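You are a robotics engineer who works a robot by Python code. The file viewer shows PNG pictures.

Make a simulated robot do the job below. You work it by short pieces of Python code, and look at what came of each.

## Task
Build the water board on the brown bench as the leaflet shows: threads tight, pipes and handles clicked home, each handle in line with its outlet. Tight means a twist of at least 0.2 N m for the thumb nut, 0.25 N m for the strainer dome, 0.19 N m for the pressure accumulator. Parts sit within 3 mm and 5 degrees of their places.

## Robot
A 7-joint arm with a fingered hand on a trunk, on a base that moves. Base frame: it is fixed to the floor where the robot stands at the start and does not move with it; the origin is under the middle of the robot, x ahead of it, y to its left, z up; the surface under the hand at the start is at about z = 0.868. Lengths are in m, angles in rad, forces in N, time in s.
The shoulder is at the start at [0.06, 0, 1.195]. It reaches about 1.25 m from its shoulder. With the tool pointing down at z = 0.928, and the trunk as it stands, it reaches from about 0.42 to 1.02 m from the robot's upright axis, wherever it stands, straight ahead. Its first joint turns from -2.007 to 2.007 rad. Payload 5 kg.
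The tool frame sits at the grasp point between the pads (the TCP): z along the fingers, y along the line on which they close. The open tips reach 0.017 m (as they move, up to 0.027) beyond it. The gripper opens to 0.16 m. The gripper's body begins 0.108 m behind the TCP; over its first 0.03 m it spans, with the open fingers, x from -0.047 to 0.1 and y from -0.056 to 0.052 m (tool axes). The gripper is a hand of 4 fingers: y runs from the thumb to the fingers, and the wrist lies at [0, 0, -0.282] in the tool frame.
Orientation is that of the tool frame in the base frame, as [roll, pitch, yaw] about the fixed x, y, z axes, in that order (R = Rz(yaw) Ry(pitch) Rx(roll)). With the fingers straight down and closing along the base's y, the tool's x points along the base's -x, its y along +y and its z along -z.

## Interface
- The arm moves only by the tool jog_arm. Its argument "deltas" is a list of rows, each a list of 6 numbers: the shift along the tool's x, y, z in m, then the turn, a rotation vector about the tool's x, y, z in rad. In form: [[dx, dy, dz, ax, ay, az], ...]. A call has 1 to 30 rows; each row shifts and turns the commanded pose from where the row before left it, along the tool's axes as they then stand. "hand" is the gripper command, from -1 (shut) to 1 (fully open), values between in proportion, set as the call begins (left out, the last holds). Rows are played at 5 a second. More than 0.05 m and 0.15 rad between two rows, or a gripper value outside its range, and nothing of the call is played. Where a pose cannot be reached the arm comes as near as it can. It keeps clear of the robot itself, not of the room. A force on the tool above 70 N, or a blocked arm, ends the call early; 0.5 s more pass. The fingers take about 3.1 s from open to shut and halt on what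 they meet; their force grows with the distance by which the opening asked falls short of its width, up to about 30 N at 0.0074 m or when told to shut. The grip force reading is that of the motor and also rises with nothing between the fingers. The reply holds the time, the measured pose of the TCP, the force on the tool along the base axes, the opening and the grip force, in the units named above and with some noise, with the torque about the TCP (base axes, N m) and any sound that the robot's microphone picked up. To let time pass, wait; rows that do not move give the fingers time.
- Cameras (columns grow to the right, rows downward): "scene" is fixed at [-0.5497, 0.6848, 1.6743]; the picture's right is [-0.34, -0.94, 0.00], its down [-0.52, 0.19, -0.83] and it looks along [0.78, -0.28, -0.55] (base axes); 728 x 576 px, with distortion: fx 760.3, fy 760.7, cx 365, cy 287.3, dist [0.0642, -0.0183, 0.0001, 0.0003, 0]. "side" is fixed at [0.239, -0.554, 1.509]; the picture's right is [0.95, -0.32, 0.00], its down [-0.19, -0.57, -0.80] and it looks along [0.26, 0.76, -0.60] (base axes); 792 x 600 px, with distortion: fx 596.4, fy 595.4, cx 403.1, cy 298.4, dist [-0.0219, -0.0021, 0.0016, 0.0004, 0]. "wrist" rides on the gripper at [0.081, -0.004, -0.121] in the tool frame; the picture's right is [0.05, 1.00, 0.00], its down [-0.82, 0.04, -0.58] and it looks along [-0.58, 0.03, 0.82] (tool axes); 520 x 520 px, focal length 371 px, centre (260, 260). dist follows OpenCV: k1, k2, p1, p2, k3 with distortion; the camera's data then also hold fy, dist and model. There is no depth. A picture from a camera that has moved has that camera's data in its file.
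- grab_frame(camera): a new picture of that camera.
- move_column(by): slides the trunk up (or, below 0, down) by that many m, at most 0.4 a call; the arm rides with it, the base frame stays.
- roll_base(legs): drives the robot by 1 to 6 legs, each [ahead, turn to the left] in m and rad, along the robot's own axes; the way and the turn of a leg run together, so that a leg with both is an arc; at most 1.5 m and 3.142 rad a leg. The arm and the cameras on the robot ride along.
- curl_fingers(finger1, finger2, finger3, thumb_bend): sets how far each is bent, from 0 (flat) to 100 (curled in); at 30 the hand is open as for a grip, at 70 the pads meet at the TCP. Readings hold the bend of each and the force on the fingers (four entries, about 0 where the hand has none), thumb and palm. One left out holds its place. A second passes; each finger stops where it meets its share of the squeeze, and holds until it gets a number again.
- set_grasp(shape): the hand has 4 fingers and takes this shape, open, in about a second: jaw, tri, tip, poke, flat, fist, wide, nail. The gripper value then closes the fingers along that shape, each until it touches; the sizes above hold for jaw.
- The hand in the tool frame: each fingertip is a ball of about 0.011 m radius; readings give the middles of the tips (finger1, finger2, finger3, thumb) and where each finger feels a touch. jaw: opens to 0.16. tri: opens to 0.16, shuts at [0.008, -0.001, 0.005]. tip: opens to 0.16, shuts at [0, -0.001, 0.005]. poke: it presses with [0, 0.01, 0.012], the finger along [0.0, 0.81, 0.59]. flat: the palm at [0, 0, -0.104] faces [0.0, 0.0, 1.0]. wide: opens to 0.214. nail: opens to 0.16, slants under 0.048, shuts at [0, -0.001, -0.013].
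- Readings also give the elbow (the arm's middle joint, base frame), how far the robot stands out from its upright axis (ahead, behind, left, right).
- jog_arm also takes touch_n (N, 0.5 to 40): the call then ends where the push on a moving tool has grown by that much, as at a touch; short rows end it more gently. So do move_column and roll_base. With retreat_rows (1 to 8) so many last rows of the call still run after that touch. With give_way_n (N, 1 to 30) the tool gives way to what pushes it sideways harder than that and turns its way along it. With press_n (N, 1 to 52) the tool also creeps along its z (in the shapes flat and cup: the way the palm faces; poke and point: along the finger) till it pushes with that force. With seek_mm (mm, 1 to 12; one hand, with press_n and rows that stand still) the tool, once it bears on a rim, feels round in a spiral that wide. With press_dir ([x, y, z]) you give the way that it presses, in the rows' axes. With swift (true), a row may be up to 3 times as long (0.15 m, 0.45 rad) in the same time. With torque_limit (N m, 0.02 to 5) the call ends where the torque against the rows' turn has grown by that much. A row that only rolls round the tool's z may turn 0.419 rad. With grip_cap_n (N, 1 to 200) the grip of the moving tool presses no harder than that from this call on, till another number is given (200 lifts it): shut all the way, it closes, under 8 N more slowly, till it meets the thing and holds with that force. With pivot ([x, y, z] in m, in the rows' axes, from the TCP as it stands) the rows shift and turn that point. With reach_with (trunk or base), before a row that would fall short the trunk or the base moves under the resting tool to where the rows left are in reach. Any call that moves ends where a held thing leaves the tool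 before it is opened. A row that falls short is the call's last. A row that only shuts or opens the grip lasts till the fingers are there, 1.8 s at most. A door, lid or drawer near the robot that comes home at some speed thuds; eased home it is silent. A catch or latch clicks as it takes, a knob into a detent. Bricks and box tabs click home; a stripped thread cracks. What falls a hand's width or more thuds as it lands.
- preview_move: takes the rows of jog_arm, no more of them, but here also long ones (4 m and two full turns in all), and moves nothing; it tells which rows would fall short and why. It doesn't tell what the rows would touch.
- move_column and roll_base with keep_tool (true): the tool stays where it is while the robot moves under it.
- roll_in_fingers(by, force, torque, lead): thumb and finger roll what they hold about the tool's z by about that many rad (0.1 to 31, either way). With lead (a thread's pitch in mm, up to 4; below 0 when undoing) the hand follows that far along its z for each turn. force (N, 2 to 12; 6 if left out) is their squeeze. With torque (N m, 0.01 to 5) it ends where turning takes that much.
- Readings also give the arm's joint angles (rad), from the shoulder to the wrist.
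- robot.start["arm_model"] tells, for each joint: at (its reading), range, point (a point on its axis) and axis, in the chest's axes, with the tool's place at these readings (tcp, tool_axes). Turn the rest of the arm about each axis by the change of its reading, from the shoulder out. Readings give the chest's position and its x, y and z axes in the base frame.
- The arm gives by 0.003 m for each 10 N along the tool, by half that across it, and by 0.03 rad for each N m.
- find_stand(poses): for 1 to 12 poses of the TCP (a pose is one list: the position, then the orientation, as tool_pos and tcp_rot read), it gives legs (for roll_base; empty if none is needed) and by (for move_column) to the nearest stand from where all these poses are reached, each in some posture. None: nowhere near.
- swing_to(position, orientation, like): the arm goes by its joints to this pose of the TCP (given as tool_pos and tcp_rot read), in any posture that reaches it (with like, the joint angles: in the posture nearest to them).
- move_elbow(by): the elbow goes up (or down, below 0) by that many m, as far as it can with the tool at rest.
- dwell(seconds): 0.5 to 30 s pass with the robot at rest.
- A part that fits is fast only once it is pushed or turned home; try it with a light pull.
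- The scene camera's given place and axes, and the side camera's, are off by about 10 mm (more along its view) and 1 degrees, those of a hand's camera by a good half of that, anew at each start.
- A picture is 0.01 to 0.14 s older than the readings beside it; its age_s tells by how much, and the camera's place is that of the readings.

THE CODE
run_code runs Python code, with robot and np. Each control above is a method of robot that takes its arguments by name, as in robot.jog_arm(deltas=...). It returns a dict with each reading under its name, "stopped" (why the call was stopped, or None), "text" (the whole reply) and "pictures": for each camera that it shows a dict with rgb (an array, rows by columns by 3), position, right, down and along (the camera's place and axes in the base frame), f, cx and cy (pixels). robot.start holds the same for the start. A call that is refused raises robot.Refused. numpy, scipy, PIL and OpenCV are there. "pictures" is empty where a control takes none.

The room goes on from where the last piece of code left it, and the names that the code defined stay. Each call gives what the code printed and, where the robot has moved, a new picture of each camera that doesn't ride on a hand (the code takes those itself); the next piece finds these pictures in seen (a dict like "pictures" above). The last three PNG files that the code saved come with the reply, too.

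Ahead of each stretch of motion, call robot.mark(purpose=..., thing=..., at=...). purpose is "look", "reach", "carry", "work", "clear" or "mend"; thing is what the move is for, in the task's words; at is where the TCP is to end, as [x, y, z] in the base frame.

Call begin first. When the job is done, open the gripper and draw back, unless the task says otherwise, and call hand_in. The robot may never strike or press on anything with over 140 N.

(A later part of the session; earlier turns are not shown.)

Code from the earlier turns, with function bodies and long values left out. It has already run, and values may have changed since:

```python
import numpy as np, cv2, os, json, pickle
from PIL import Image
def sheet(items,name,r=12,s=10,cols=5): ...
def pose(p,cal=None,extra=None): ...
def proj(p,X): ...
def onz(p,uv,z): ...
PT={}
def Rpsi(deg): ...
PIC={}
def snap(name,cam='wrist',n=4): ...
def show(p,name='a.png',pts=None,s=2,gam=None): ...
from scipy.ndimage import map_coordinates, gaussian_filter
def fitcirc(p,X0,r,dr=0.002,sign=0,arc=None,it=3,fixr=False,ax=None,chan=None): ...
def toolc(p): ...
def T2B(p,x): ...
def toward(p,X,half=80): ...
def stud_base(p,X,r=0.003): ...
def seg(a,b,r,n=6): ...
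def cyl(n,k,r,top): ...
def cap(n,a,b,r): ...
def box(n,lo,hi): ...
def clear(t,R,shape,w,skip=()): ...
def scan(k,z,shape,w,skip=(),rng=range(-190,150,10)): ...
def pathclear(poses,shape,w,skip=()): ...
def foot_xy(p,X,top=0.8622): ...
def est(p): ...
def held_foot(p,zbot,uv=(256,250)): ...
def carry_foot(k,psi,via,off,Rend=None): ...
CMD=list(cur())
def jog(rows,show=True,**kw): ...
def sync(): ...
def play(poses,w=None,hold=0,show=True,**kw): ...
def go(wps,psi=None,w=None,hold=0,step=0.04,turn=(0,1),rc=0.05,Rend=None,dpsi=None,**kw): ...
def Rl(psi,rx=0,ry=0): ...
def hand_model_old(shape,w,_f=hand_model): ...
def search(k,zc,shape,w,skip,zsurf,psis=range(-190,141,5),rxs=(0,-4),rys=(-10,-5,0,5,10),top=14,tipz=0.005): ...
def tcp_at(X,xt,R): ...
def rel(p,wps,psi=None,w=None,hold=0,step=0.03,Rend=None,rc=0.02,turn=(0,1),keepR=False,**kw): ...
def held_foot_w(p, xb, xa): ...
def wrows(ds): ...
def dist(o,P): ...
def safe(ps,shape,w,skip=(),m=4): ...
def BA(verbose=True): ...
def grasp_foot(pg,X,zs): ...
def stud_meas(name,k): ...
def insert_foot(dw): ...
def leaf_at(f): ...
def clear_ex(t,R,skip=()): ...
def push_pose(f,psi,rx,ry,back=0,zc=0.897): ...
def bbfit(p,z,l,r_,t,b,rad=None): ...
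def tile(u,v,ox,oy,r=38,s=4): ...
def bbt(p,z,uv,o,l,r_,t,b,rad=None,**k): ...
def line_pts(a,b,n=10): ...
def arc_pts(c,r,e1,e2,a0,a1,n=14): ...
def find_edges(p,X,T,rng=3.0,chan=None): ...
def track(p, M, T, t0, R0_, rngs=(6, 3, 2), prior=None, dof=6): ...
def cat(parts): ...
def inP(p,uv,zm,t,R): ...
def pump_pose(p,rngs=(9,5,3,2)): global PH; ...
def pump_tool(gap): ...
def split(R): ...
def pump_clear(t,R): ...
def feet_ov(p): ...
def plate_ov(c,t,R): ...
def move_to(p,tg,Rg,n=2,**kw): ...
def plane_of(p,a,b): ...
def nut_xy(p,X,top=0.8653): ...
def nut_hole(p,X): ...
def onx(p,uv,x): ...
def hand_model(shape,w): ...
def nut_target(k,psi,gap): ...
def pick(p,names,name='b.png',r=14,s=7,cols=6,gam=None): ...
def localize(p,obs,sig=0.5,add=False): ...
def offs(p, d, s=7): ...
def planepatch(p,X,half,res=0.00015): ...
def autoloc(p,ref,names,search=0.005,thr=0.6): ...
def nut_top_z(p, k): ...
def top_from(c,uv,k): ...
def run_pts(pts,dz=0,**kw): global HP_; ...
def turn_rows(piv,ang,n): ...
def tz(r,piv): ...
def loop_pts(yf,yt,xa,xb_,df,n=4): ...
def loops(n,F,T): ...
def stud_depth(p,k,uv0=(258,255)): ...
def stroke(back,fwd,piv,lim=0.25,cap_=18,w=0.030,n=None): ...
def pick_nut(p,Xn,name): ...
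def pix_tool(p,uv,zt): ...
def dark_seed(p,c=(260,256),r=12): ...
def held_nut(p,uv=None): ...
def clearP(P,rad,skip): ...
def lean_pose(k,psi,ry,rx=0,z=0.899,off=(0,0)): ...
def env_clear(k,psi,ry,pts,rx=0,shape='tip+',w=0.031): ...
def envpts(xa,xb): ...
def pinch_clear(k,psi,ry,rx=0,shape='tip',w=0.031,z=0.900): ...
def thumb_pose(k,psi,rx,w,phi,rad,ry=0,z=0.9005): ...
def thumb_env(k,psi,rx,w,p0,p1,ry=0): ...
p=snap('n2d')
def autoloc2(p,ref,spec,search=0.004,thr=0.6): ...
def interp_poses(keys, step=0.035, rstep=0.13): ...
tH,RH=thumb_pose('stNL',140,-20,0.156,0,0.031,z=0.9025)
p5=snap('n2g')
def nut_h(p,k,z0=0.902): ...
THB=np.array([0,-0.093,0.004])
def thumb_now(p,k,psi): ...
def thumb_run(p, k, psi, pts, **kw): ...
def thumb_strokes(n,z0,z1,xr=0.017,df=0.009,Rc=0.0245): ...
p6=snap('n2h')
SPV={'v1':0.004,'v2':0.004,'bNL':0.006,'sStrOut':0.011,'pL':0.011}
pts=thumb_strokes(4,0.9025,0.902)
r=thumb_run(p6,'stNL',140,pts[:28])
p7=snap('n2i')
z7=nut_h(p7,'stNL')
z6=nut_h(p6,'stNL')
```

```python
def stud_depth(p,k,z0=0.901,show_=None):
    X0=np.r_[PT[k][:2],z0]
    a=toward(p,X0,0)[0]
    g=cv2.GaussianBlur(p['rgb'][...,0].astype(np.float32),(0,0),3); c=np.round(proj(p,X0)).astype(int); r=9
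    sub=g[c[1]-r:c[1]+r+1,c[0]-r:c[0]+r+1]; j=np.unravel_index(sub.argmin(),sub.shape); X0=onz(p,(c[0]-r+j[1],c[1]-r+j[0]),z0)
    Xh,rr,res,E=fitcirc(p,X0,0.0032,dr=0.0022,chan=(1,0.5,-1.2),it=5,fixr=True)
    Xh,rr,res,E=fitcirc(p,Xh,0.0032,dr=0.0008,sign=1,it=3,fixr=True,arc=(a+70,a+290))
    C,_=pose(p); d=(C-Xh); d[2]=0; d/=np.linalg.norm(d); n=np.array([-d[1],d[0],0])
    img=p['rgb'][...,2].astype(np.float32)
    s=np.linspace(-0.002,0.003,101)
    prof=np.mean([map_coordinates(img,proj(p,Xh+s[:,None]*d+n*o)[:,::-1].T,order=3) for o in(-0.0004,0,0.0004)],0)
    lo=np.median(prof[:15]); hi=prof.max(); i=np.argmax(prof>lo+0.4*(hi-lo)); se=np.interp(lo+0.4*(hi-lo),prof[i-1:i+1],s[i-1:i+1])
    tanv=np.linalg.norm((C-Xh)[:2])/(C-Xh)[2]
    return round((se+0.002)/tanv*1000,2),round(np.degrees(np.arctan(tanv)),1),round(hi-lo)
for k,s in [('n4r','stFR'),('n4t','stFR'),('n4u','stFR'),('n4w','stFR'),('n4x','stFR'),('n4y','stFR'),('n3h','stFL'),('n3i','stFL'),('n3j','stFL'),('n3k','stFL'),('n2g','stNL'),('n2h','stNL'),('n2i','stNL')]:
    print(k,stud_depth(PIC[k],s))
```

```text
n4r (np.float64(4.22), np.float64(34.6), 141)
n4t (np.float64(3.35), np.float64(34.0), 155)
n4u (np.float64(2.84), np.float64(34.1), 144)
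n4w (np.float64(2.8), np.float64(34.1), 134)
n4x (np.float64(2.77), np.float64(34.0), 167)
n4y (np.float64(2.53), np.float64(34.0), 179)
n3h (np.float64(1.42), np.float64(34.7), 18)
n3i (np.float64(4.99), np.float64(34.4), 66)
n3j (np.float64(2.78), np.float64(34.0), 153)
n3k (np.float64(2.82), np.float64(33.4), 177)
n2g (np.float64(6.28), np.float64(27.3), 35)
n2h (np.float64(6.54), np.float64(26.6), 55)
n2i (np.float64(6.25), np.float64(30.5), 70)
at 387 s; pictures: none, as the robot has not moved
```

```python
def knurl(p,k,z,name=None):
    a=toward(p,np.r_[PT[k][:2],z],0)[0]
    th=np.radians(np.arange(-80,80,0.5)+60+180+0*a) if False else np.radians(np.arange(-70,70,0.5)+KA)
    zz=np.linspace(z-0.0095,z+0.001,44)
    P=np.r_[PT[k][:2],0]+np.stack([0.0131*np.cos(th)[None]+0*zz[:,None],0.0131*np.sin(th)[None]+0*zz[:,None],zz[:,None]+0*th[None]],-1)
    uv=proj(p,P); im=np.stack([map_coordinates(p['rgb'][...,c].astype(np.float32),[uv[...,1],uv[...,0]],order=3) for c in range(3)],-1)
    return np.clip(im[::-1],0,255).astype(np.uint8)
KA=toward(p7,PT['stNL'],0)[0]
ims=[knurl(p7,'stNL',0.9025)]
Rh=Rpsi(140)
for i in range(2):
    r=jog(wrows([Rh@[0.0017,0,0]])); q=snap('n2j%d'%i); autoloc2(q,p7,SPV); print(thumb_now(q,'stNL',140),Rh.T@np.array(r['wrist_force']),r['fingertips'][3]); ims.append(knurl(q,'stNL',0.9025))
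im=cv2.resize(np.vstack(ims),None,fx=4,fy=4,interpolation=cv2.INTER_CUBIC); Image.fromarray(im).save('a.png')
```

```text
t 387.3 p [0.4209 0.2172 0.9369] psi 140.4 z [-0.2161 -0.2584 -0.9415] F [3.5, 10.7, -1.3] T [0.27, -0.1, 0.28] w 0.1599 g 0.0 stop: None
   extra {'touch': [None, None, None, [-0.0013, -0.0861, 0.0051]], "joints allow a turn about the tool's z of": [6.283, -0.698]}
   meas-cmd [ 2.3  2.1 -0.8] [ 0.0038  0.0015 -0.0055]
v1 0.89 [1.  0.3]; v2 0.78 [1.  0.3]; bNL 0.93 [0.6 1. ]; sStrOut 0.96 [1.  0.3]; pL 0.90 [1. 0.]; extra [ 0.5  0.7  0.6  1.3  1.3 -0.2] res [ 0.1 -0.1  0.   0.1  0.1 -0.4  0.   0.  -0.2  0.2]
[-0.0006 -0.0187  0.9019] [ -4.1967 -10.4464   1.3   ] [0.0005, -0.0963, 0.0035]
t 387.9 p [0.4229 0.2169 0.9384] psi 140.3 z [-0.2133 -0.2534 -0.9436] F [6.2, 11.5, -1.4] T [0.36, -0.19, 0.17] w 0.1599 g 0.0 stop: None
   extra {'touch': [None, None, None, [-0.0021, -0.0855, 0.0059]], "joints allow a turn about the tool's z of": [6.283, -0.698]}
   meas-cmd [2.4 2.4 0.9] [ 0.0089  0.0001 -0.0013]
v1 0.92 [-0.6  0.6]; v2 0.65 [-0.6  0.3]; bNL 0.94 [-0.4  1.2]; sStrOut 0.94 [-0.4  1.2]; pL 0.91 [-0.6  0.4]; extra [-0.1 -0.5  0.2  0.7  1.3 -0.8] res [ 0.1  0.   0.1 -0.   0.1  0.1  0.3 -0.1 -0.4 -0. ]
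[ 0.0019 -0.0196  0.9024] [ -2.6426 -12.7948   1.4   ] [-0.0009, -0.0949, 0.0025]
at 388 s; pictures: scene, side, a.png
```

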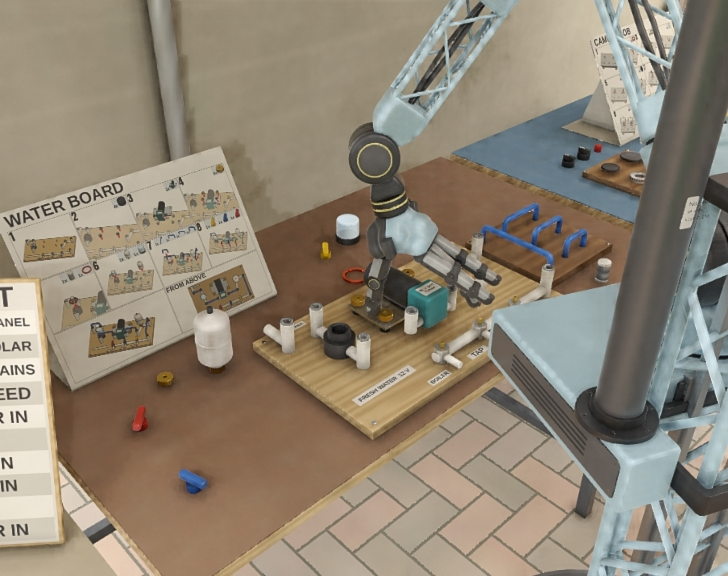

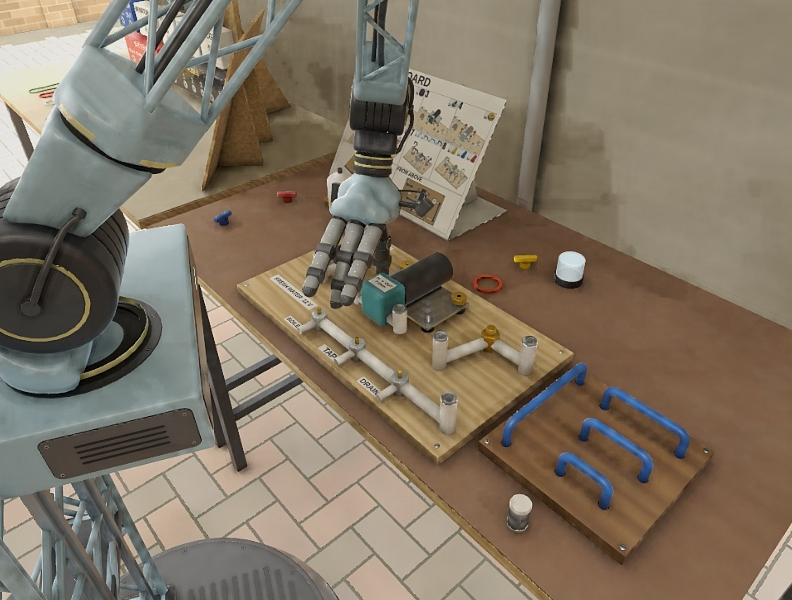

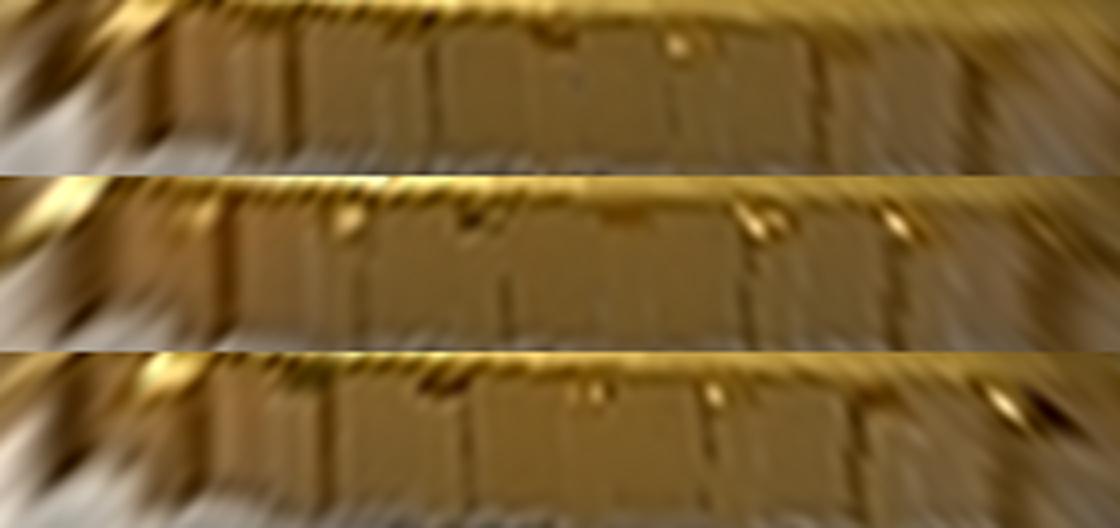

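```python
def thumb_strokes(n,z0,z1,xr=0.017,df=0.008,Rc=0.0245,slant=0.003):
    pts=[]
    for i in range(n):
        z=z0+(z1-z0)*i/max(1,n-1); ye=-np.sqrt(Rc**2-xr**2)
        pts+=[(-xr-0.001,ye-0.003,z+slant)]
        pts+=[(x,-np.sqrt(Rc**2-x*x)+df,z+slant*f) for x,f in zip(np.linspace(-xr,xr,5),(1,0.5,0.25,0.1,0))]
        pts+=[(xr+0.001,ye-0.005,z+slant*0.3),(0,-Rc-0.004,z+slant*0.8)]
    return pts
q=PIC['n2j1']
# from the commanded place, not the sprung one
pts=[(0.0085,-0.0145,0.9015),(0.017,-0.0096,0.9008),(0.018,-0.0226,0.903),(0,-0.0285,0.905)]+thumb_strokes(3,0.9025,0.9025,slant=0.004)
q0=np.array([0.0034,-0.0155,0.902]); Rh=Rpsi(140); ds=[]
for x in pts:
    d=Rh@np.r_[np.array(x[:2])-q0[:2],0]; d[2]=x[2]-q0[2]; ds.append(d); q0=np.array(x)
r=jog(wrows(ds))
p8=snap('n2k'); autoloc2(p8,p6,SPV); print(nut_h(p8,'stNL')[:2],stud_depth(p8,'stNL'),thumb_now(p8,'stNL',140),q0,r['fingertips'][3])
sheet([(k,PIC[k],tuple(proj(PIC[k],np.r_[PT['stNL'][:2],0.902]))) for k in ('n2h','n2k')],'a.png',r=45,s=5,cols=2)
```

```text
t 394.0 p [0.427  0.2251 0.9433] psi 139.3 z [-0.2181 -0.2629 -0.9398] F [1.8, 0.6, 1.3] T [0.08, -0.14, -0.11] w 0.1599 g 0.0 stop: None
   extra {'touch': [None, None, None, [-0.0024, -0.08, 0.0137]], "joints allow a turn about the tool's z of": [6.283, -0.698]}
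   meas-cmd [ 0.2 -2.1  1.9] [-0.0044  0.0025  0.0158]
v1 0.85 [-0.4 -0.3]; v2 0.81 [-0.3 -0.6]; bNL 0.93 [-0.6  0.2]; sStrOut 0.96 [-0.2  0.2]; pL 0.86 [ 0.  -0.2]; extra [-0.1  0.1  0.5  0.2 -0.6 -0.4] res [-0.1 -0.  -0.1 -0.1 -0.1 -0.   0.1  0.   0.2  0.1]
(np.float64(0.9015223871444878), array([0.3, 0.3])) (np.float64(5.79), np.float64(29.2), 71) [ 0.0018 -0.0277  0.9076] [ 0.     -0.0285  0.9057] [-0.0003, -0.088, 0.0058]
at 394 s; pictures: scene, side, a.png
```

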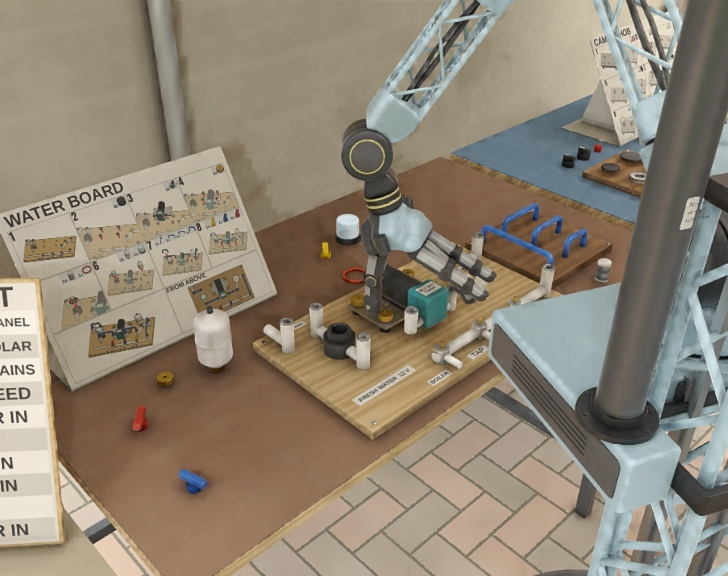

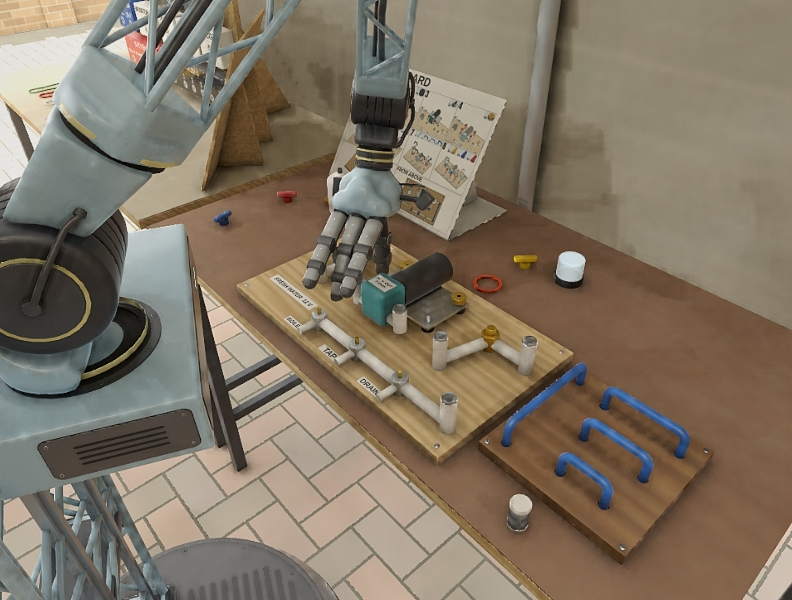

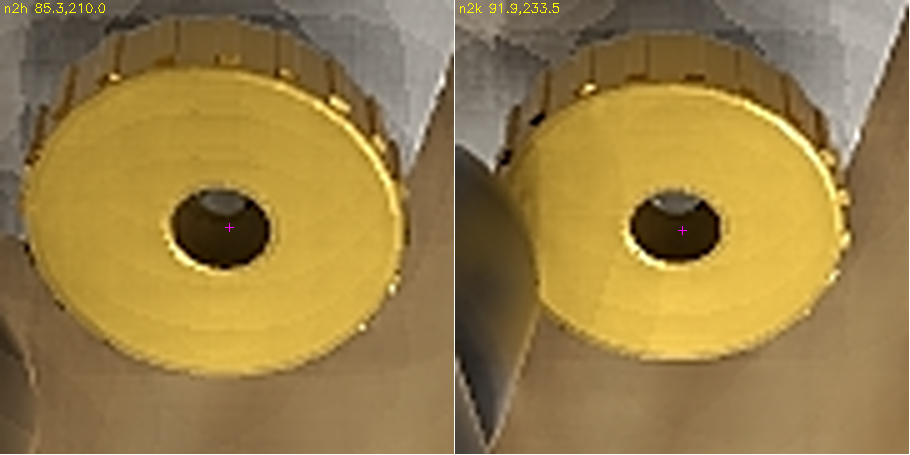

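```python
def thumb_strokes(n,z0,z1,xr=0.017,df=0.006,Rc=0.0245,gap=0.012):
    pts=[]
    for i in range(n):
        z=z0+(z1-z0)*i/max(1,n-1); ye=-np.sqrt(Rc**2-xr**2)
        pts+=[(-xr-0.005,ye-0.008,z+0.002)]
        pts+=[(x,-np.sqrt(Rc**2-x*x)+df,z+0.001*f) for x,f in zip(np.linspace(-xr,xr,5),(1,0.5,0.25,0.1,0))]
        pts+=[(xr+0.002,ye-0.011,z+0.005),(0,-Rc-gap,z+0.007)]
    return pts
def thumb_pts_clear(k,psi,pts,rx=-20):
    S=hand_model('tip+',0.16); R=Rl(psi,rx); Rh=Rpsi(psi); out=[]
    for q in pts:
        c=PT[k]+Rh@np.r_[q[:2],0]; c[2]=q[2]; t=c-R@THB; out.append(clearP(t+(S[:,:3]/1000)@R.T,S[:,3],(k,'plate','board')))
    return out
pts=thumb_strokes(3,0.902,0.9015); print(thumb_pts_clear('stNL',140,pts[:8]))
def thumb_go(psi,pts,**kw):
    global q0
    Rh=Rpsi(psi); ds=[]
    for x in pts:
        d=Rh@np.r_[np.array(x[:2])-q0[:2],0]; d[2]=x[2]-q0[2]; ds.append(d); q0=np.array(x)
    for i in range(0,len(ds),24):
        r=jog(wrows(ds[i:i+24]),**kw)
        if r['stopped']: break
    return r
assert min(thumb_pts_clear('stNL',140,pts[:8]))[0]>3
r=thumb_go(140,pts)
p9=snap('n2l'); autoloc2(p9,p6,SPV); print(nut_h(p9,'stNL')[:2],stud_depth(p9,'stNL'),thumb_now(p9,'stNL',140),q0,r['fingertips'][3])
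```

```text
[(26.4, 'str'), (35.5, 'str'), (30.7, 'stFL'), (24.3, 'stFL'), (20.8, 'stFL'), (15.2, 'motor'), (11.2, 'stFL'), (17.1, 'stFL')]
t 399.3 p [0.4309 0.2304 0.944 ] psi 139.8 z [-0.2193 -0.2656 -0.9388] F [0.8, -0.4, -0.4] T [-0.02, 0.02, -0.03] w 0.1599 g 0.1 stop: None
   extra {"joints allow a turn about the tool's z of": [6.283, -0.698]}
   meas-cmd [-1.1 -2.4 -0.7] [-0.0063  0.0027  0.0037]
v1 0.78 [ 1.3 -0.4]; v2 0.81 [ 1.6 -0.6]; bNL 0.93 [ 1.2 -0.2]; sStrOut 0.93 [ 1.5 -0.2]; pL 0.87 [ 1.6 -0.4]; extra [ 0.5  1.1  1.3 -0.   0.2  0.2] res [-0.1 -0.1  0.   0.2 -0.1 -0.1  0.1 -0.   0.1  0.2]
(np.float64(0.9006195494622672), array([0.3, 0.3])) (np.float64(5.18), np.float64(28.3), 76) [-0.     -0.0344  0.9079] [ 0.     -0.0365  0.9085] [0.0006, -0.0931, 0.0043]
at 399 s; pictures: scene, side
```

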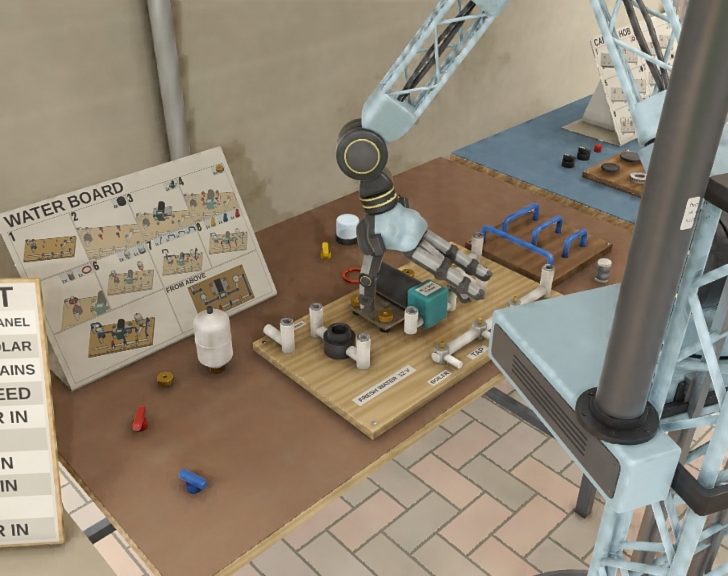

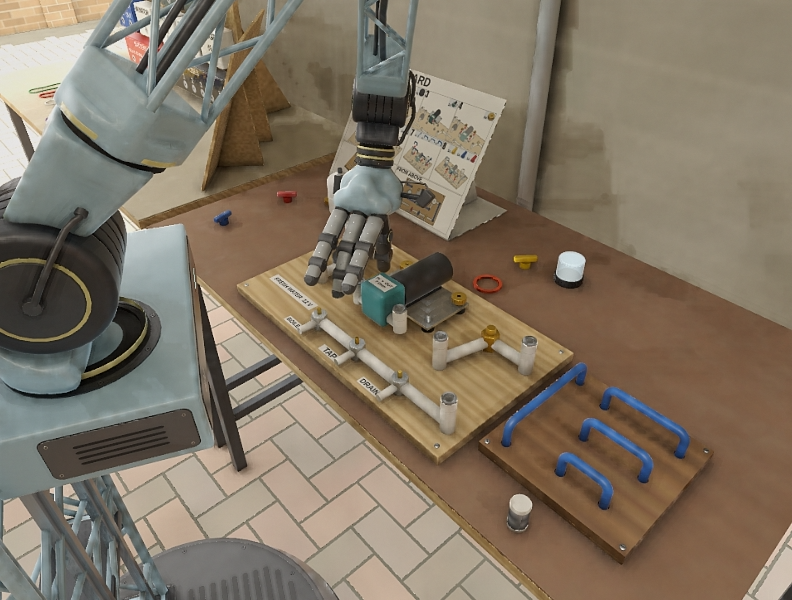

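```python
pts=thumb_strokes(9,0.9015,0.9007,xr=0.018,df=0.008)
assert min(thumb_pts_clear('stNL',140,pts[-8:]))[0]>3
r=thumb_go(140,pts)
p9=snap('n2m'); autoloc2(p9,p6,SPV); print(nut_h(p9,'stNL')[:2],stud_depth(p9,'stNL',0.899),thumb_now(p9,'stNL',140),q0,r['fingertips'][3])
sheet([(k,PIC[k],tuple(proj(PIC[k],np.r_[PT['stNL'][:2],0.899]))) for k in ('n2l','n2m')],'a.png',r=45,s=5,cols=2)
```

```text
t 404.5 p [0.4304 0.2309 0.9452] psi 139.8 z [-0.2193 -0.2656 -0.9388] F [-0.1, 0.2, -0.5] T [-0.02, 0.03, -0.02] w 0.1598 g 0.0 stop: None
   extra {"joints allow a turn about the tool's z of": [6.283, -0.698]}
   meas-cmd [-1.3 -1.3  0.9] [-0.0047  0.002   0.0028]
t 409.7 p [0.4302 0.2297 0.9444] psi 139.8 z [-0.2193 -0.2656 -0.9388] F [0.3, -0.6, -0.4] T [0.02, 0.05, -0.01] w 0.1591 g 0.1 stop: None
   extra {"joints allow a turn about the tool's z of": [6.283, -0.698]}
   meas-cmd [-1.2 -2.2  0.2] [-0.0035  0.0015  0.0021]
t 415.0 p [0.4323 0.2313 0.9447] psi 139.8 z [-0.2193 -0.2656 -0.9388] F [0.7, -0.3, -0.6] T [0.0, 0.01, -0.05] w 0.1598 g 0.0 stop: None
   extra {"joints allow a turn about the tool's z of": [6.283, -0.698]}
   meas-cmd [ 1.2 -0.   0.7] [-0.0026  0.0011  0.0016]
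v1 0.62 [-0.4 -0.2]; v2 0.76 [-0.3 -0.6]; bNL 0.93 [-0.7  0.3]; sStrOut 0.93 [-0.3  0.3]; pL 0.89 [-0.2 -0.2]; extra [-0.2  0.   0.5  0.3 -0.3 -0.2] res [ 0.1 -0.1 -0.1  0.  -0.1 -0.1  0.1  0.  -0.   0.1]
(np.float64(0.8978003013396301), array([0.2, 0.2])) (np.float64(2.6), np.float64(27.8), 162) [ 0.0001 -0.0363  0.9083] [ 0.     -0.0365  0.9077] [-0.0006, -0.0913, 0.0047]
at 415 s; pictures: scene, side, a.png
```

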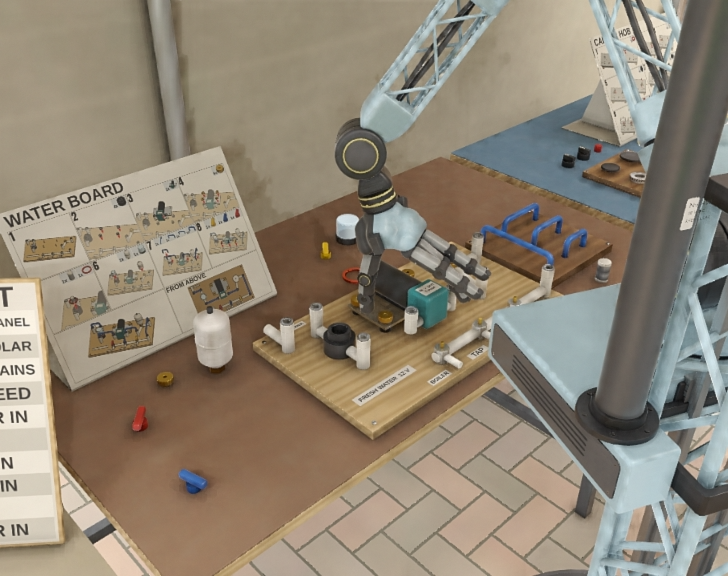

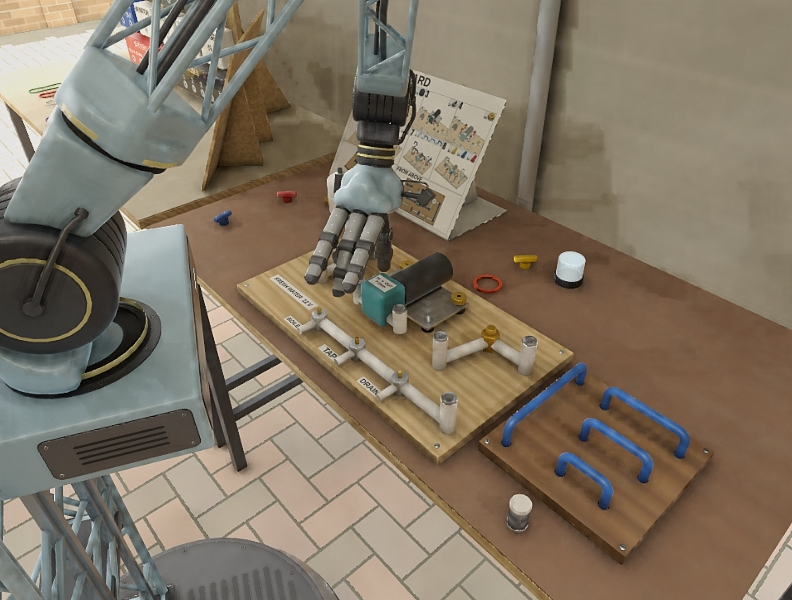

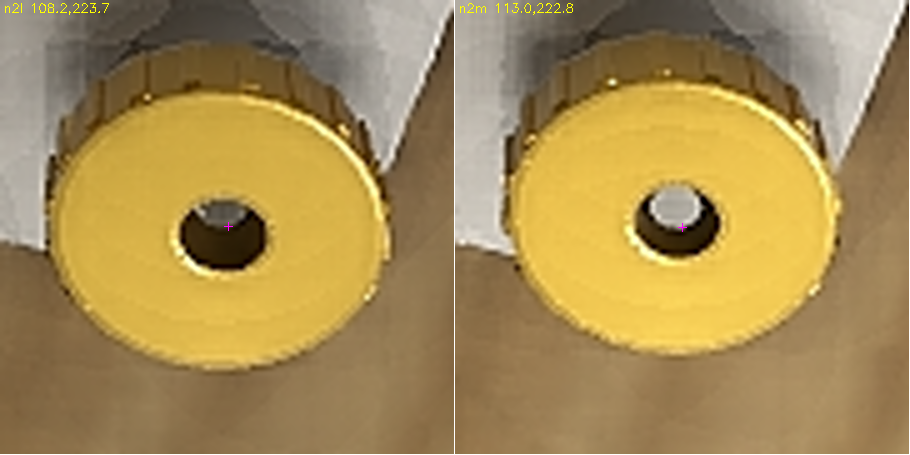

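```python
def thumb_twist(r,k,psi,name,ref,spec):
    q=snap(name); autoloc2(q,ref,spec); Rh=Rpsi(psi)
    tip=np.array(r['fingertips'][3]); tip=np.array([tip[0]*0.5,tip[1],tip[2]])
    c=Rh.T@(T2B(q,tip)-PT[k]); F=Rh.T@np.array(r.get('mean force',r['wrist_force'])); n=c[:2]/np.linalg.norm(c[:2])
    N=F[:2]@n; Ft=n[0]*F[1]-n[1]*F[0]
    tcp=toolc(q)[0]; T=np.array(r['ft_torque'])-np.cross(PT[k]-tcp,np.array(r.get('mean force',r['wrist_force'])))
    print('centre',np.round(c[:2]*1000,1),'z %.4f'%T2B(q,tip)[2],'N %.1f Ft %.1f Fz %.1f twist(F) %.3f twist(T) %.3f'%(N,Ft,-F[2],-Ft*0.0128,T[2]),r.get('touch'))
    return q
Rc=0.0245; dl=0.015; z=0.9005
f=lambda x,dl=dl:(x,-np.sqrt(Rc**2-min(abs(x),0.016)**2)+dl,z)
r=thumb_go(140,[(-0.018,-0.028,0.902),(-0.014,-0.016,z),f(-0.012),f(-0.007),f(-0.002),f(-0.002),f(-0.002),f(-0.002)])
q=thumb_twist(r,'stNL',140,'n2n',p6,SPV); show(q,'a.png')
```

```text
t 417.1 p [0.4143 0.2175 0.9365] psi 141.0 z [-0.2077 -0.2483 -0.9462] F [4.1, 14.0, 2.6] T [0.66, -0.25, 0.48] w 0.1599 g 0.1 stop: None
   extra {'mean force': [2.33, 13.2, 0.3], 'touch': [None, None, None, [0.001, -0.0908, 0.0079]], "joints allow a turn about the tool's z of": [6.283, -0.698]}
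   meas-cmd [ 1.8  5.6 -0.5] [ 0.02   -0.0013 -0.0198]
v1 0.77 [2.1 0. ]; v2 0.69 [1.6 0.4]; bNL 0.88 [ 3.6 -0.6]; sStrOut 0.94 [ 2.7 -1.2]; pL 0.87 [ 1.8 -0.2]; extra [ 0.8  0.9  0.2 -0.9  1.2 -2. ] res [-0.2  0.  -0.1  0.   0.4 -0.1  0.1  0.3  0.1 -0.1]
centre [ -5.3 -18. ] z 0.9029 N 13.0 Ft -3.1 Fz 0.3 twist(F) 0.040 twist(T) -0.051 [None, None, None, [0.001, -0.0908, 0.0079]]
at 417 s; pictures: scene, side, a.png
```

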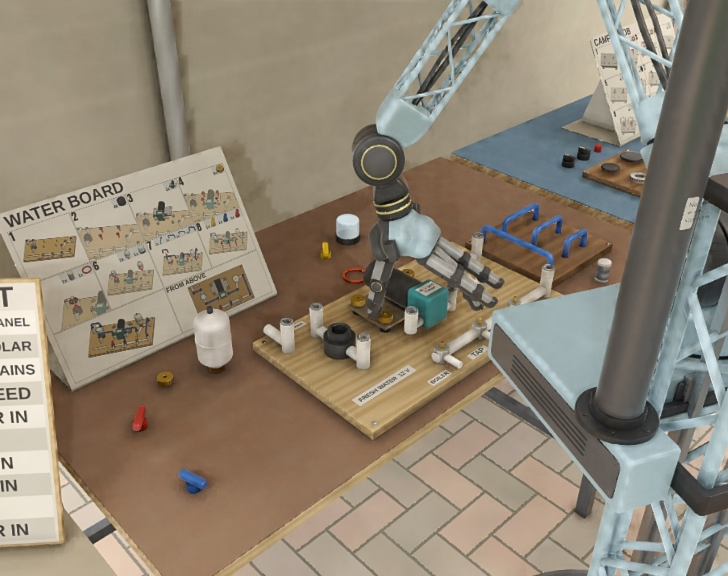

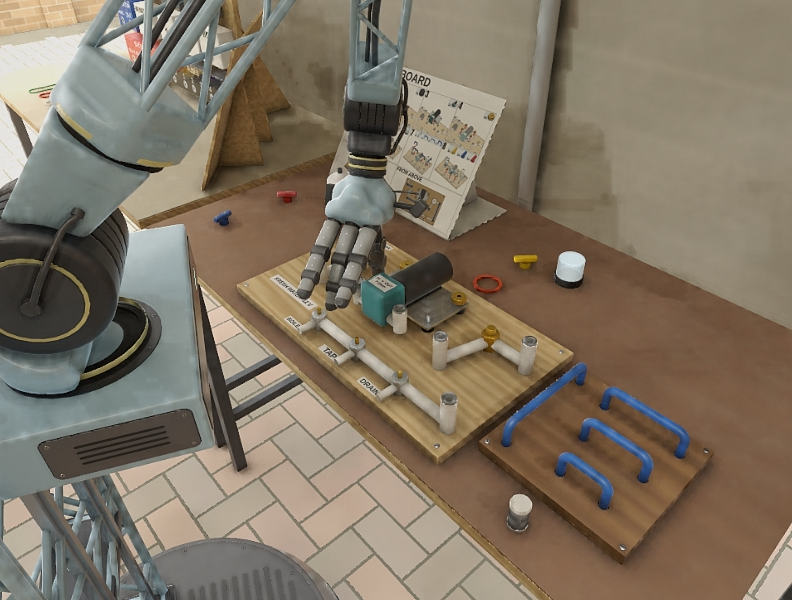

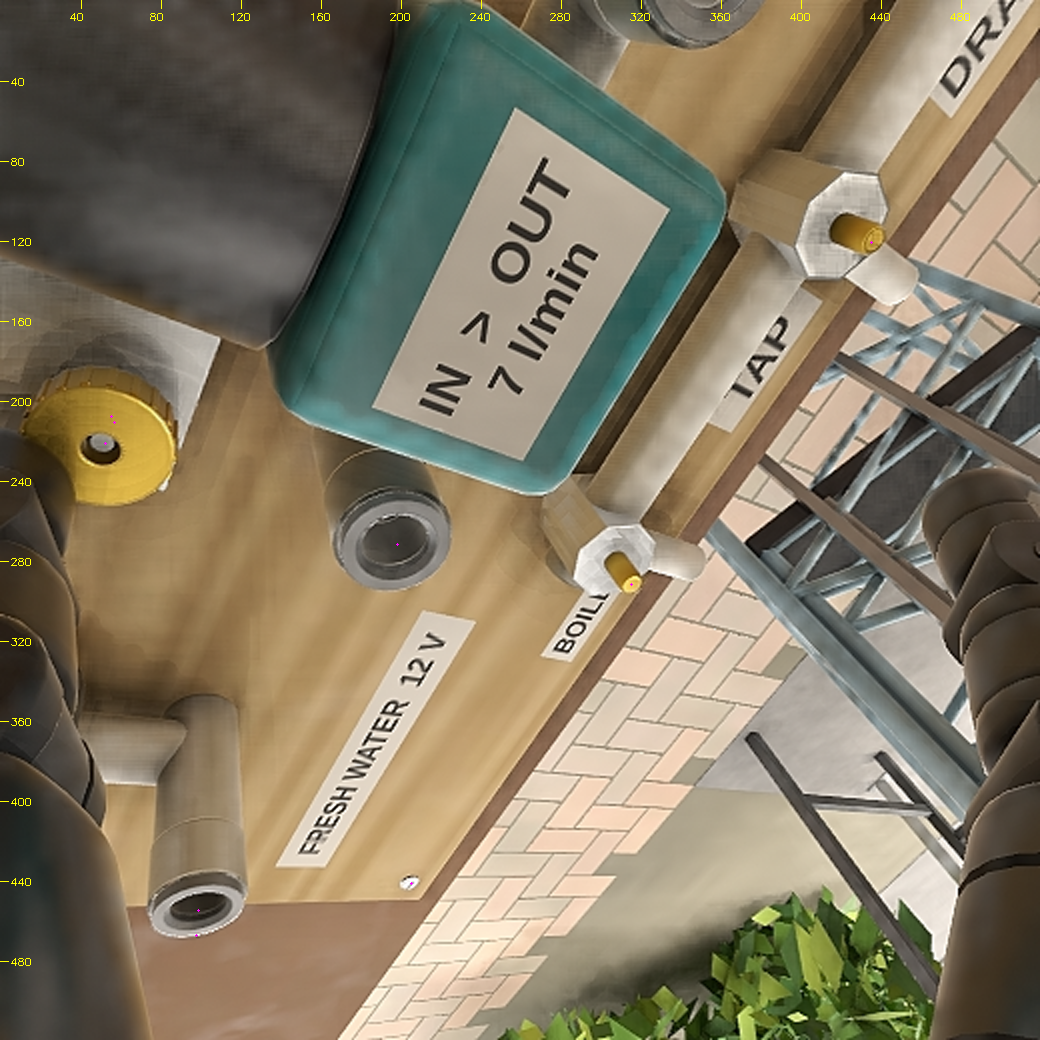

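```python
z=0.8985
r=thumb_go(140,[(0.003,-0.0093,0.8995),(0.008,-0.0085,z),(0.012,-0.008,z),(0.012,-0.008,z),(0.012,-0.008,z),(0.012,-0.008,z)])
q=thumb_twist(r,'stNL',140,'n2o',p6,SPV); print(r['wrist_force'],r['finger forces'])
```

```text
t 418.9 p [0.4261 0.2053 0.9377] psi 139.2 z [-0.1914 -0.231  -0.954 ] F [11.0, 7.9, 10.6] T [1.01, -0.93, -0.25] w 0.1594 g 0.1 stop: None
   extra {'mean force': [10.69, 8.33, 10.54], 'touch': [None, None, None, [-0.0041, -0.0875, 0.013]], "joints allow a turn about the tool's z of": [6.283, -0.698]}
   meas-cmd [3.4 2.1 2.9] [0.04   0.     0.0162]
v1 0.66 [-0.4 -0.9]; v2 0.71 [-0.2 -0.2]; bNL 0.84 [ 0.2 -1.8]; sStrOut 0.91 [-0.3 -1.8]; pL 0.82 [-0.6 -1. ]; extra [-0.8  0.2 -1.2 -0.3 -0.5  0.7] res [-0.3 -0.2  0.3  0.1  0.   0.1  0.   0.  -0.2  0. ]
centre [ 14.2 -12.7] z 0.9060 N 10.9 Ft -8.0 Fz 10.5 twist(F) 0.103 twist(T) 0.129 [None, None, None, [-0.0041, -0.0875, 0.013]]
[11.0, 7.9, 10.6] [0.0, 0.0, 0.1, 0.1, 16.0, 0.0]
at 419 s; pictures: scene, side
```

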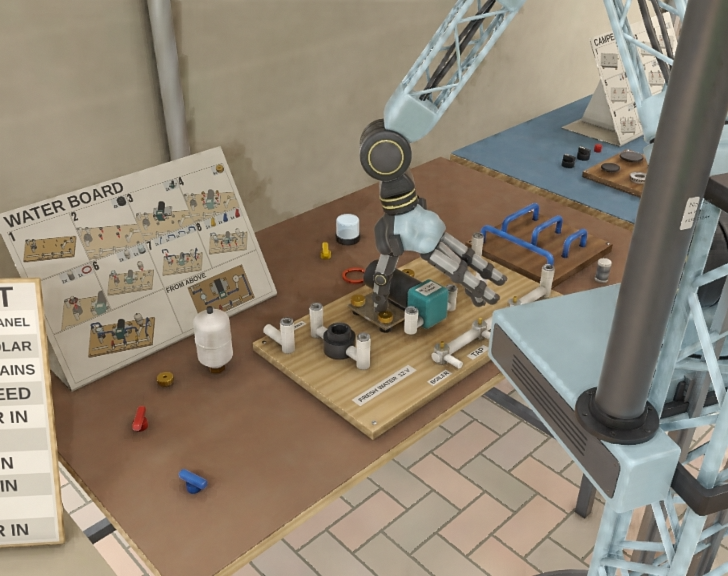

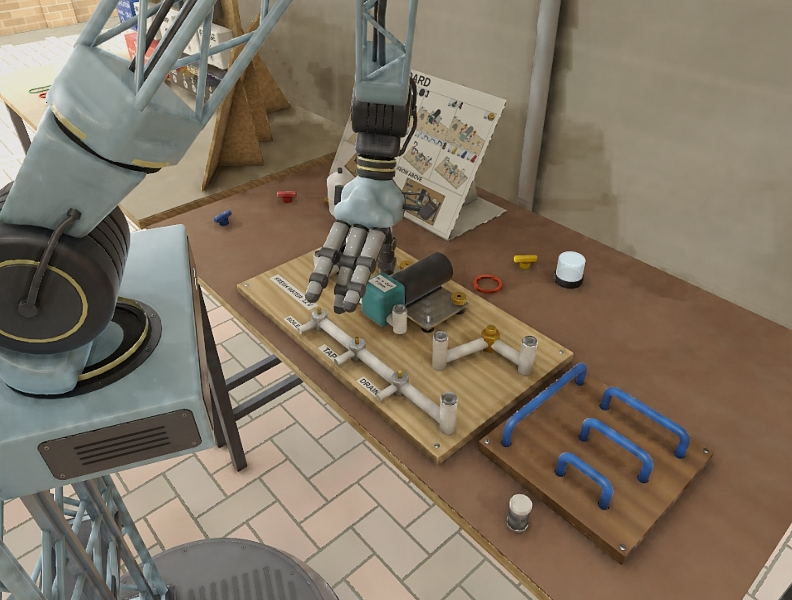

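```python
robot.mark(purpose='reach',thing='thumb nut',at=[*map(float,PT['stNL'][:2]),0.905])
r=thumb_go(140,[(0.011,-0.016,0.908),(0.006,-0.024,0.922),(0.0,-0.028,0.940)])
tP,RP=lean_pose('stNL',101,10,0,0.900)
keys=[tuple(CMD),(CMD[0]*0.5+tP*0.5+[0,0,0.042],Rl(120,-10,5)),(tP+[0,0,0.055],RP),(tP+[0,0,0.022],RP)]
ps=interp_poses(keys,step=0.014,rstep=0.09); print(len(ps))
for w_ in (0.033,0.08,0.12,0.156):
    print(w_,[clear(a,b,'tip+',w_,('plate',))[0] for a,b in ps])
ws=np.maximum(0.033,0.16-0.05*0.2*np.arange(len(ps)))
cl=[clear(a,b,'tip+',w_,('plate',))[0] for (a,b),w_ in zip(ps,ws)]; print(np.round(ws,3),cl)
assert min(cl)>4
r=play(ps,0.033,2)
p=snap('n2p'); show(p,'a.png')
```

```text
t 420.0 p [0.4252 0.2243 0.975 ] psi 139.7 z [-0.2196 -0.2641 -0.9392] F [-0.1, -0.1, 0.3] T [0.01, -0.02, -0.02] w 0.1595 g 0.0 stop: None
   extra {"joints allow a turn about the tool's z of": [6.283, -0.698]}
   meas-cmd [-2.  -2.5 -2.1] [-0.016  -0.0001  0.0027]
12
0.033 [14.7, 17.7, 20.7, 24.2, 28.2, 29.0, 29.1, 26.6, 20.6, 12.6, 6.2, 4.6]
0.08 [21.7, 26.4, 31.5, 32.7, 31.8, 31.2, 31.5, 26.5, 18.6, 9.9, 2.2, 2.1]
0.12 [36.0, 36.7, 37.0, 37.0, 36.9, 35.8, 33.3, 29.2, 23.3, 17.1, 11.0, 9.0]
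0.156 [39.9, 39.2, 38.3, 37.3, 36.3, 34.6, 31.6, 26.9, 20.5, 15.1, 10.5, 8.5]
[0.16 0.15 0.14 0.13 0.12 0.11 0.1  0.09 0.08 0.07 0.06 0.05] [39.8, 38.8, 37.7, 37.0, 36.9, 35.8, 32.8, 27.4, 18.6, 9.3, 1.4, 2.3]
Traceback (most recent call last):
  File "code137", line 10, in <module>
    assert min(cl)>4
           ^^^^^^^^^
AssertionError
at 420 s; pictures: scene, side
```

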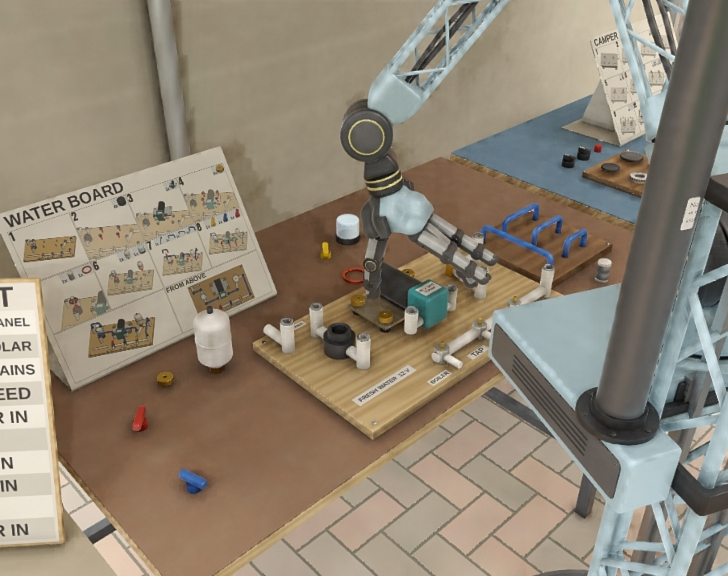

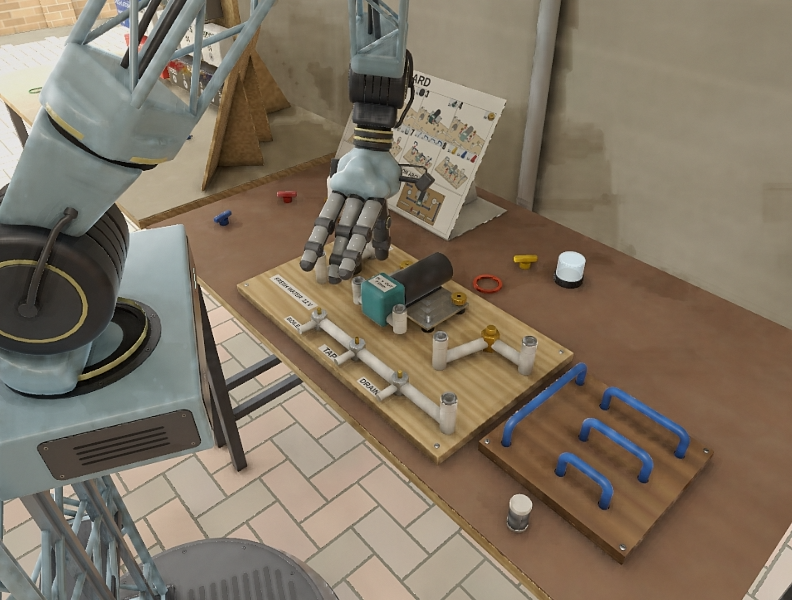

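```python
tP,RP=lean_pose('stNL',99,10,0,0.900); ax=RP[:,2]
keys=[tuple(CMD),(CMD[0]*0.5+tP*0.5+[0,0,0.040],Rl(118,-10,5)),(tP-ax*0.052,RP),(tP-ax*0.018,RP)]
ps=interp_poses(keys,step=0.012,rstep=0.08); print(len(ps))
ws=np.maximum(0.033,0.16-0.05*0.2*np.arange(len(ps)))
cl=[clear(a,b,'tip+',w_,('plate',))[0] for (a,b),w_ in zip(ps,ws)]; print(np.round(ws,3),cl)
assert min(cl)>5
r=play(ps,0.033,2)
p=snap('n2p'); show(p,'a.png')
```

```text
14
[0.16  0.15  0.14  0.13  0.12  0.11  0.1   0.09  0.08  0.07  0.06  0.05  0.04  0.033] [39.2, 36.7, 34.8, 33.9, 33.7, 34.1, 34.5, 35.1, 28.4, 23.1, 18.5, 13.1, 10.3, 8.6]
t 423.7 p [0.4592 0.2706 0.9208] psi 99.2 z [ 0.0195 -0.1782 -0.9838] F [-0.3, -0.4, -0.1] T [-0.02, 0.01, -0.01] w 0.0332 g 0.0 stop: None
   extra {'mean force': [-0.09, -0.24, 0.15], "joints allow a turn about the tool's z of": [6.283, -1.396]}
   meas-cmd [-1.7 -2.7 -1.9] [-0.0086  0.0055 -0.0056]
   err mm [-1.7 -2.7 -1.9] rows 14
at 424 s; pictures: scene, side, a.png
```

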